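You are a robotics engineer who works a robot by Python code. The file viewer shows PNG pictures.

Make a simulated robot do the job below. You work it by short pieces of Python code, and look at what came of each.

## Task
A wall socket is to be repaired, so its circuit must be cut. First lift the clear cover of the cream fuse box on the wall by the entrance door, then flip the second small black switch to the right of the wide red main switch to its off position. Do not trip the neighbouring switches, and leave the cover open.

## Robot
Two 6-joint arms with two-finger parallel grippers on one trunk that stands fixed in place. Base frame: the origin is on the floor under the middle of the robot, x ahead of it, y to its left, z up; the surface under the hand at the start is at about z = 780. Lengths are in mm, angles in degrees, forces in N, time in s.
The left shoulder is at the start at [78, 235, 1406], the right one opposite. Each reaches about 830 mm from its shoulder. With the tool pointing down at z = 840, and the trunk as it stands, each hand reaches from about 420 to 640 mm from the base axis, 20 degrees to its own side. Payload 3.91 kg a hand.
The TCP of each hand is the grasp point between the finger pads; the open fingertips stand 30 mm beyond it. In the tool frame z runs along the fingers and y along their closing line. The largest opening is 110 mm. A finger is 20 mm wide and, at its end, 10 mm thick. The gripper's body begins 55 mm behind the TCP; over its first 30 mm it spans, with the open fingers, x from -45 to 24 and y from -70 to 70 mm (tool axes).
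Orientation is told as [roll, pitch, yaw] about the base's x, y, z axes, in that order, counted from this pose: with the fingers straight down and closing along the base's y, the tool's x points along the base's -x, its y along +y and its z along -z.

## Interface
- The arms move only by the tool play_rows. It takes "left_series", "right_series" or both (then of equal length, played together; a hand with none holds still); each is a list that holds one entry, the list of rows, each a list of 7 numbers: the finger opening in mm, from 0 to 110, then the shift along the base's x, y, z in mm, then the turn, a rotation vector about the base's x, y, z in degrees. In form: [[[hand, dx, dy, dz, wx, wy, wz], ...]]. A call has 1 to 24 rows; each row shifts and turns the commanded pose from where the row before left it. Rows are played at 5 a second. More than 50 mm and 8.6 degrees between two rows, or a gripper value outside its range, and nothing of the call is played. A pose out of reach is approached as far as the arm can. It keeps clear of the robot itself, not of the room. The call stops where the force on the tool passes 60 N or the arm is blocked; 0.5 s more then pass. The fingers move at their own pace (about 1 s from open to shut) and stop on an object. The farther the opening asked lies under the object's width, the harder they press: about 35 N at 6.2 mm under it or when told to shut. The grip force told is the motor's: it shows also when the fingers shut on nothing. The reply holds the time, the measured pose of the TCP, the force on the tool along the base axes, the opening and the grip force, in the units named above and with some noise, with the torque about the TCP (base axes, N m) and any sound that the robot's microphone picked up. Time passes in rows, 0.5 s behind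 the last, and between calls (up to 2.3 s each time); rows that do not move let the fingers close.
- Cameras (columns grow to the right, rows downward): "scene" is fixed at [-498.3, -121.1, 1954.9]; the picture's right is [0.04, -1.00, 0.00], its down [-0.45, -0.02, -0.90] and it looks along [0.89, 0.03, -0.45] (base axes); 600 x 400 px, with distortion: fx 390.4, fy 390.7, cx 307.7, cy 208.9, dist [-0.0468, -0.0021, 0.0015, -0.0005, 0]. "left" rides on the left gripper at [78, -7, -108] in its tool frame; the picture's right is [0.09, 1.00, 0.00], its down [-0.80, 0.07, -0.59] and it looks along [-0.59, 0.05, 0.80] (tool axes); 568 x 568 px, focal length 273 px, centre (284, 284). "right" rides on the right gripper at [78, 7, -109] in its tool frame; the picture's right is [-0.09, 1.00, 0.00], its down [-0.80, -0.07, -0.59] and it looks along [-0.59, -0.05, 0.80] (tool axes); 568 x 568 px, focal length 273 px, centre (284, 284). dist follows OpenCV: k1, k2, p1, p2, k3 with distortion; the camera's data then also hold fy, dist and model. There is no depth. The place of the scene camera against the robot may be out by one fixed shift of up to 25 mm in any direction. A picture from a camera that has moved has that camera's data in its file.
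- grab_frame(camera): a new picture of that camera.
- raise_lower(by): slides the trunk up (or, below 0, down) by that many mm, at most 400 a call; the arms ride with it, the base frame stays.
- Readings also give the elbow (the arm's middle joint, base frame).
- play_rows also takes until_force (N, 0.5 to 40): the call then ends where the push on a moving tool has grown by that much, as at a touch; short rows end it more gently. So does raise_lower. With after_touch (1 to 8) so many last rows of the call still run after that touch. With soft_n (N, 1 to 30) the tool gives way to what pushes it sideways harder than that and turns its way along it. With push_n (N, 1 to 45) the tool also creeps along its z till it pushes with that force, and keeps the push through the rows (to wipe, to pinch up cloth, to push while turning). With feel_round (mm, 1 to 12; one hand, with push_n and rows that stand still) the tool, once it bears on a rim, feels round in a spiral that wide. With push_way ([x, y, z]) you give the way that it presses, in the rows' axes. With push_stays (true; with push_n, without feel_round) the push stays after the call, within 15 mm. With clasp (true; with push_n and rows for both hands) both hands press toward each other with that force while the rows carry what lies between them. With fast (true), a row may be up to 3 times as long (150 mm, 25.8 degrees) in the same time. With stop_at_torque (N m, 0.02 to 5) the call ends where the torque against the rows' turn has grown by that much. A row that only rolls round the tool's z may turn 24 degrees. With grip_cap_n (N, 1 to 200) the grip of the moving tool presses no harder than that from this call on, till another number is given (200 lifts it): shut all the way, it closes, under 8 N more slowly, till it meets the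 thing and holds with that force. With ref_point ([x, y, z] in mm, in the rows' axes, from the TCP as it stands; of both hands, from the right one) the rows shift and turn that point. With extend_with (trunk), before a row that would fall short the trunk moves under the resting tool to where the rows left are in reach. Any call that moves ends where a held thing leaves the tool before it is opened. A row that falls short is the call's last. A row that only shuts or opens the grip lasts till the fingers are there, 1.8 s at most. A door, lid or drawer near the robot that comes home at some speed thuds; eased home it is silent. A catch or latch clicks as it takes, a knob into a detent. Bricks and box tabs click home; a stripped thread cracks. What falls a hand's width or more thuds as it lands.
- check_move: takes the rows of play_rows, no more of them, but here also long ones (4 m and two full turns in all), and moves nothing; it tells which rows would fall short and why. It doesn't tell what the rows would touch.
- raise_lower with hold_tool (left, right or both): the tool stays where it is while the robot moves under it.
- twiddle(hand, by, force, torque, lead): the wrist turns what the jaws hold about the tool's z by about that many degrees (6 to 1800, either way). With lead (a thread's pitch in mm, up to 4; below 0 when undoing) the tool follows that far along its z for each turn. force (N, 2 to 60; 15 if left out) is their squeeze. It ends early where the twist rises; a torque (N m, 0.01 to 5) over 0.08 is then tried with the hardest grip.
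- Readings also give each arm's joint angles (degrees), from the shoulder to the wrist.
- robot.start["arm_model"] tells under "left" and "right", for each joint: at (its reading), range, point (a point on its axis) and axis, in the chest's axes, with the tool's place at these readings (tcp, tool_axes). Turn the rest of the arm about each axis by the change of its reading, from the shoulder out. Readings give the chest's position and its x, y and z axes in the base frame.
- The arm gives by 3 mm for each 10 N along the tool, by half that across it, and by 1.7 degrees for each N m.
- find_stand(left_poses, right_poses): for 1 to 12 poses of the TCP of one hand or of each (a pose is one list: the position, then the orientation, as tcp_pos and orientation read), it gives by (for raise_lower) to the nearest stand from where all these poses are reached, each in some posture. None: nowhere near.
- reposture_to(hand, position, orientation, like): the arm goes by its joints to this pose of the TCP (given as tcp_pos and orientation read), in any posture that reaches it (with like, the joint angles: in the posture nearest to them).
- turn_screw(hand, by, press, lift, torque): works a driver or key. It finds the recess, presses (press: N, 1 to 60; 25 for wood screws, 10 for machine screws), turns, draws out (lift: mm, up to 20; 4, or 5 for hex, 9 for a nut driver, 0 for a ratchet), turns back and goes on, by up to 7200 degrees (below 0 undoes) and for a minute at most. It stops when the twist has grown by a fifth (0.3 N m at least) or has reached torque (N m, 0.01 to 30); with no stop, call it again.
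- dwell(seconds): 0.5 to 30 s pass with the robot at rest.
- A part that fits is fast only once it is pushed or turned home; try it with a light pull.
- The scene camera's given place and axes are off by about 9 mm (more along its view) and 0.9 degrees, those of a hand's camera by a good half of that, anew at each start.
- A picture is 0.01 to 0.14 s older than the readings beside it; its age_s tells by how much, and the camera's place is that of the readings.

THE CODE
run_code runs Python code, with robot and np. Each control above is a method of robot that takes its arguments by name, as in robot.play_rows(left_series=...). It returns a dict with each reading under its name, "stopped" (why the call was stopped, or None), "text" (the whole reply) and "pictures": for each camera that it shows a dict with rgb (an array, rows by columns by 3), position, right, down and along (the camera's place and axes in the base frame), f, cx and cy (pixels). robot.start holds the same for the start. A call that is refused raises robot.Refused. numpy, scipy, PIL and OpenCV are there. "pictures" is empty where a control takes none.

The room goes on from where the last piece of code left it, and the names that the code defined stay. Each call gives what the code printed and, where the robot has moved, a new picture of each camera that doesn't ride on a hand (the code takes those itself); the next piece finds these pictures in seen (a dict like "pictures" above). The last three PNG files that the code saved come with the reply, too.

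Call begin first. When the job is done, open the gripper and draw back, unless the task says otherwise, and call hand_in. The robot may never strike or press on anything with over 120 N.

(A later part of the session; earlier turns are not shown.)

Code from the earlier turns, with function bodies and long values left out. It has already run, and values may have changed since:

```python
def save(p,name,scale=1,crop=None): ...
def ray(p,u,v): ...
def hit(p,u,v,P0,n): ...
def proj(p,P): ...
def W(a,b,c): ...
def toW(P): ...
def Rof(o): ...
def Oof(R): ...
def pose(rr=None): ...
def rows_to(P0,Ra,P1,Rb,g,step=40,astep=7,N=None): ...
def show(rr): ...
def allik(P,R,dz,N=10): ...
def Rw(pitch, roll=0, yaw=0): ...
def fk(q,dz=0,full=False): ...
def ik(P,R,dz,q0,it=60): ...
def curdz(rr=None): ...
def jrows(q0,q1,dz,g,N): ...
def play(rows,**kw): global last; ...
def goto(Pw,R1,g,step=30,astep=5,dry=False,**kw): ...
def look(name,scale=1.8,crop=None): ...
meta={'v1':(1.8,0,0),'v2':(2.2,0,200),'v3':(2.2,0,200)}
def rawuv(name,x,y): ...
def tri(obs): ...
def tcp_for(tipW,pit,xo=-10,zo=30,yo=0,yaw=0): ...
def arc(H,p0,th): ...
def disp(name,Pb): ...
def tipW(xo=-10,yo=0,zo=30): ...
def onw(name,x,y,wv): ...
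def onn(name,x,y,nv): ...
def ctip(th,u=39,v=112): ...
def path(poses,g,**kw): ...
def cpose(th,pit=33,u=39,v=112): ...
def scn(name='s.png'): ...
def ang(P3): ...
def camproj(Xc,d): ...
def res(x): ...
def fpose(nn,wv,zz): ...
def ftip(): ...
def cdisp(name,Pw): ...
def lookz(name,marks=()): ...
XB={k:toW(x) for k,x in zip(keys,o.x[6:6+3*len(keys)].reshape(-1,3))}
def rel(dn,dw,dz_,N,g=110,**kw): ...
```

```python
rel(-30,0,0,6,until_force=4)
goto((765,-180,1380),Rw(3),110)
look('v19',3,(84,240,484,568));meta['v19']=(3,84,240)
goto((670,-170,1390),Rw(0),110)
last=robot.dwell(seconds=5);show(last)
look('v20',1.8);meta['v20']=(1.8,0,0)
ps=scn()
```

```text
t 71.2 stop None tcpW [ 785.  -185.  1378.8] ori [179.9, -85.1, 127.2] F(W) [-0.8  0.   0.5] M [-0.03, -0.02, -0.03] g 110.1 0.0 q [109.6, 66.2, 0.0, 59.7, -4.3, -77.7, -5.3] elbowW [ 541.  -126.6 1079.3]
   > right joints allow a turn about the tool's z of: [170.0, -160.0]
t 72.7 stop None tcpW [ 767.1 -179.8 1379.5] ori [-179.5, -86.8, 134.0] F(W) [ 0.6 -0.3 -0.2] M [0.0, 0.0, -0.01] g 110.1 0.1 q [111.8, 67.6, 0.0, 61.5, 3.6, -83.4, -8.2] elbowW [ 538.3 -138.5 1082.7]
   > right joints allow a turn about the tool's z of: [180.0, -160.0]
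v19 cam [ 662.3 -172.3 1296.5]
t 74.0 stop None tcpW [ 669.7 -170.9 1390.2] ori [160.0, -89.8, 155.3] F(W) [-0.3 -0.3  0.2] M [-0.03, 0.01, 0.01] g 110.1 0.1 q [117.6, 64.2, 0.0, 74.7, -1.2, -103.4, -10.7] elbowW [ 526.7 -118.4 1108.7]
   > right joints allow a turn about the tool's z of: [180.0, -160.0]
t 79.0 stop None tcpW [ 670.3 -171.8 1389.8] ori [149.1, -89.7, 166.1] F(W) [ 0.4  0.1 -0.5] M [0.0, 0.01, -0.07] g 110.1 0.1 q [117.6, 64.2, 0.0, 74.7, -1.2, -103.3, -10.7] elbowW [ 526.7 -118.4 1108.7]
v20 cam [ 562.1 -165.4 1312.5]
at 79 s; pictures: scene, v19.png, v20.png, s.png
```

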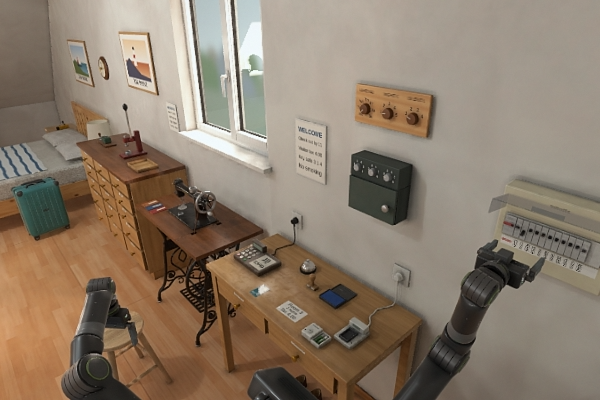

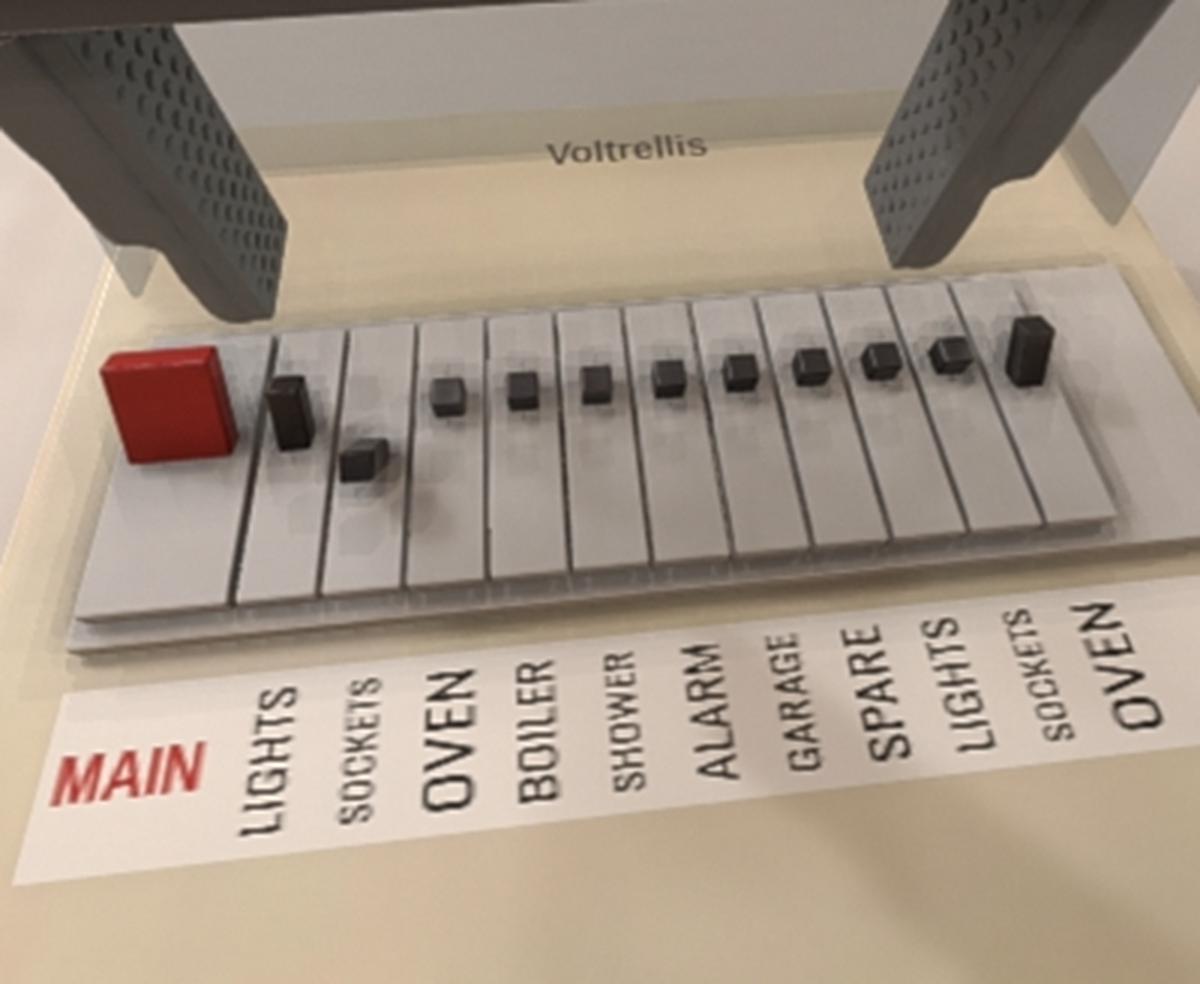

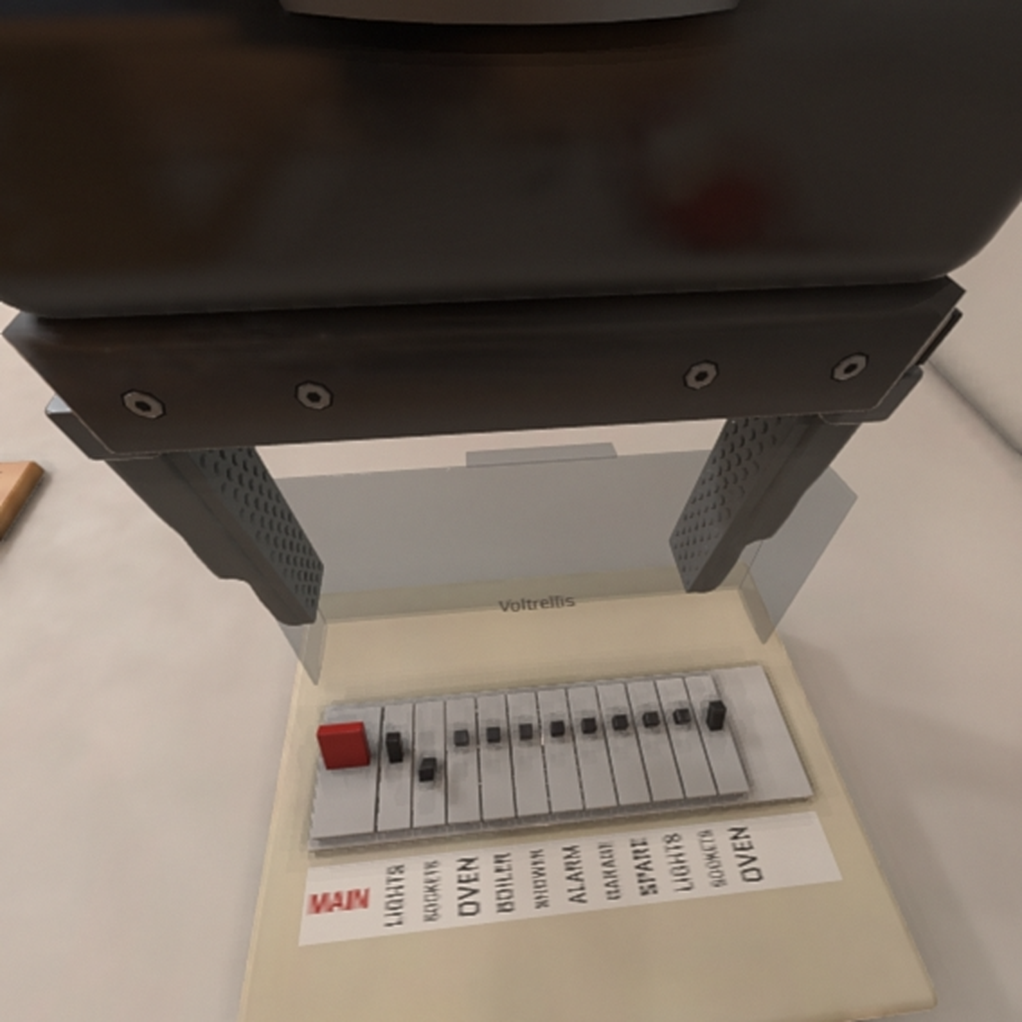

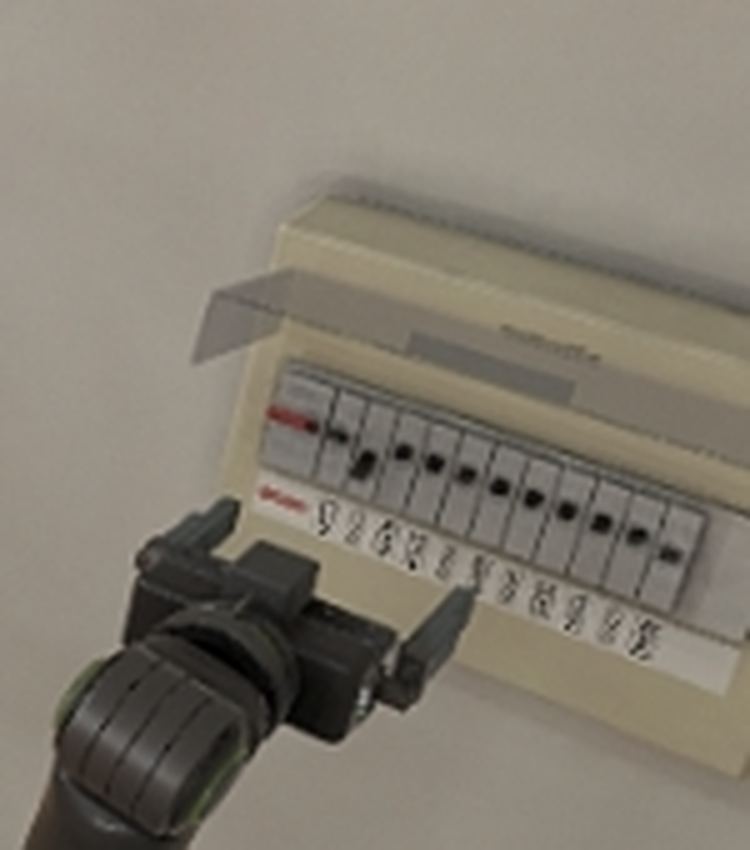

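Request:
hand_in()

```text
Handed in.
```

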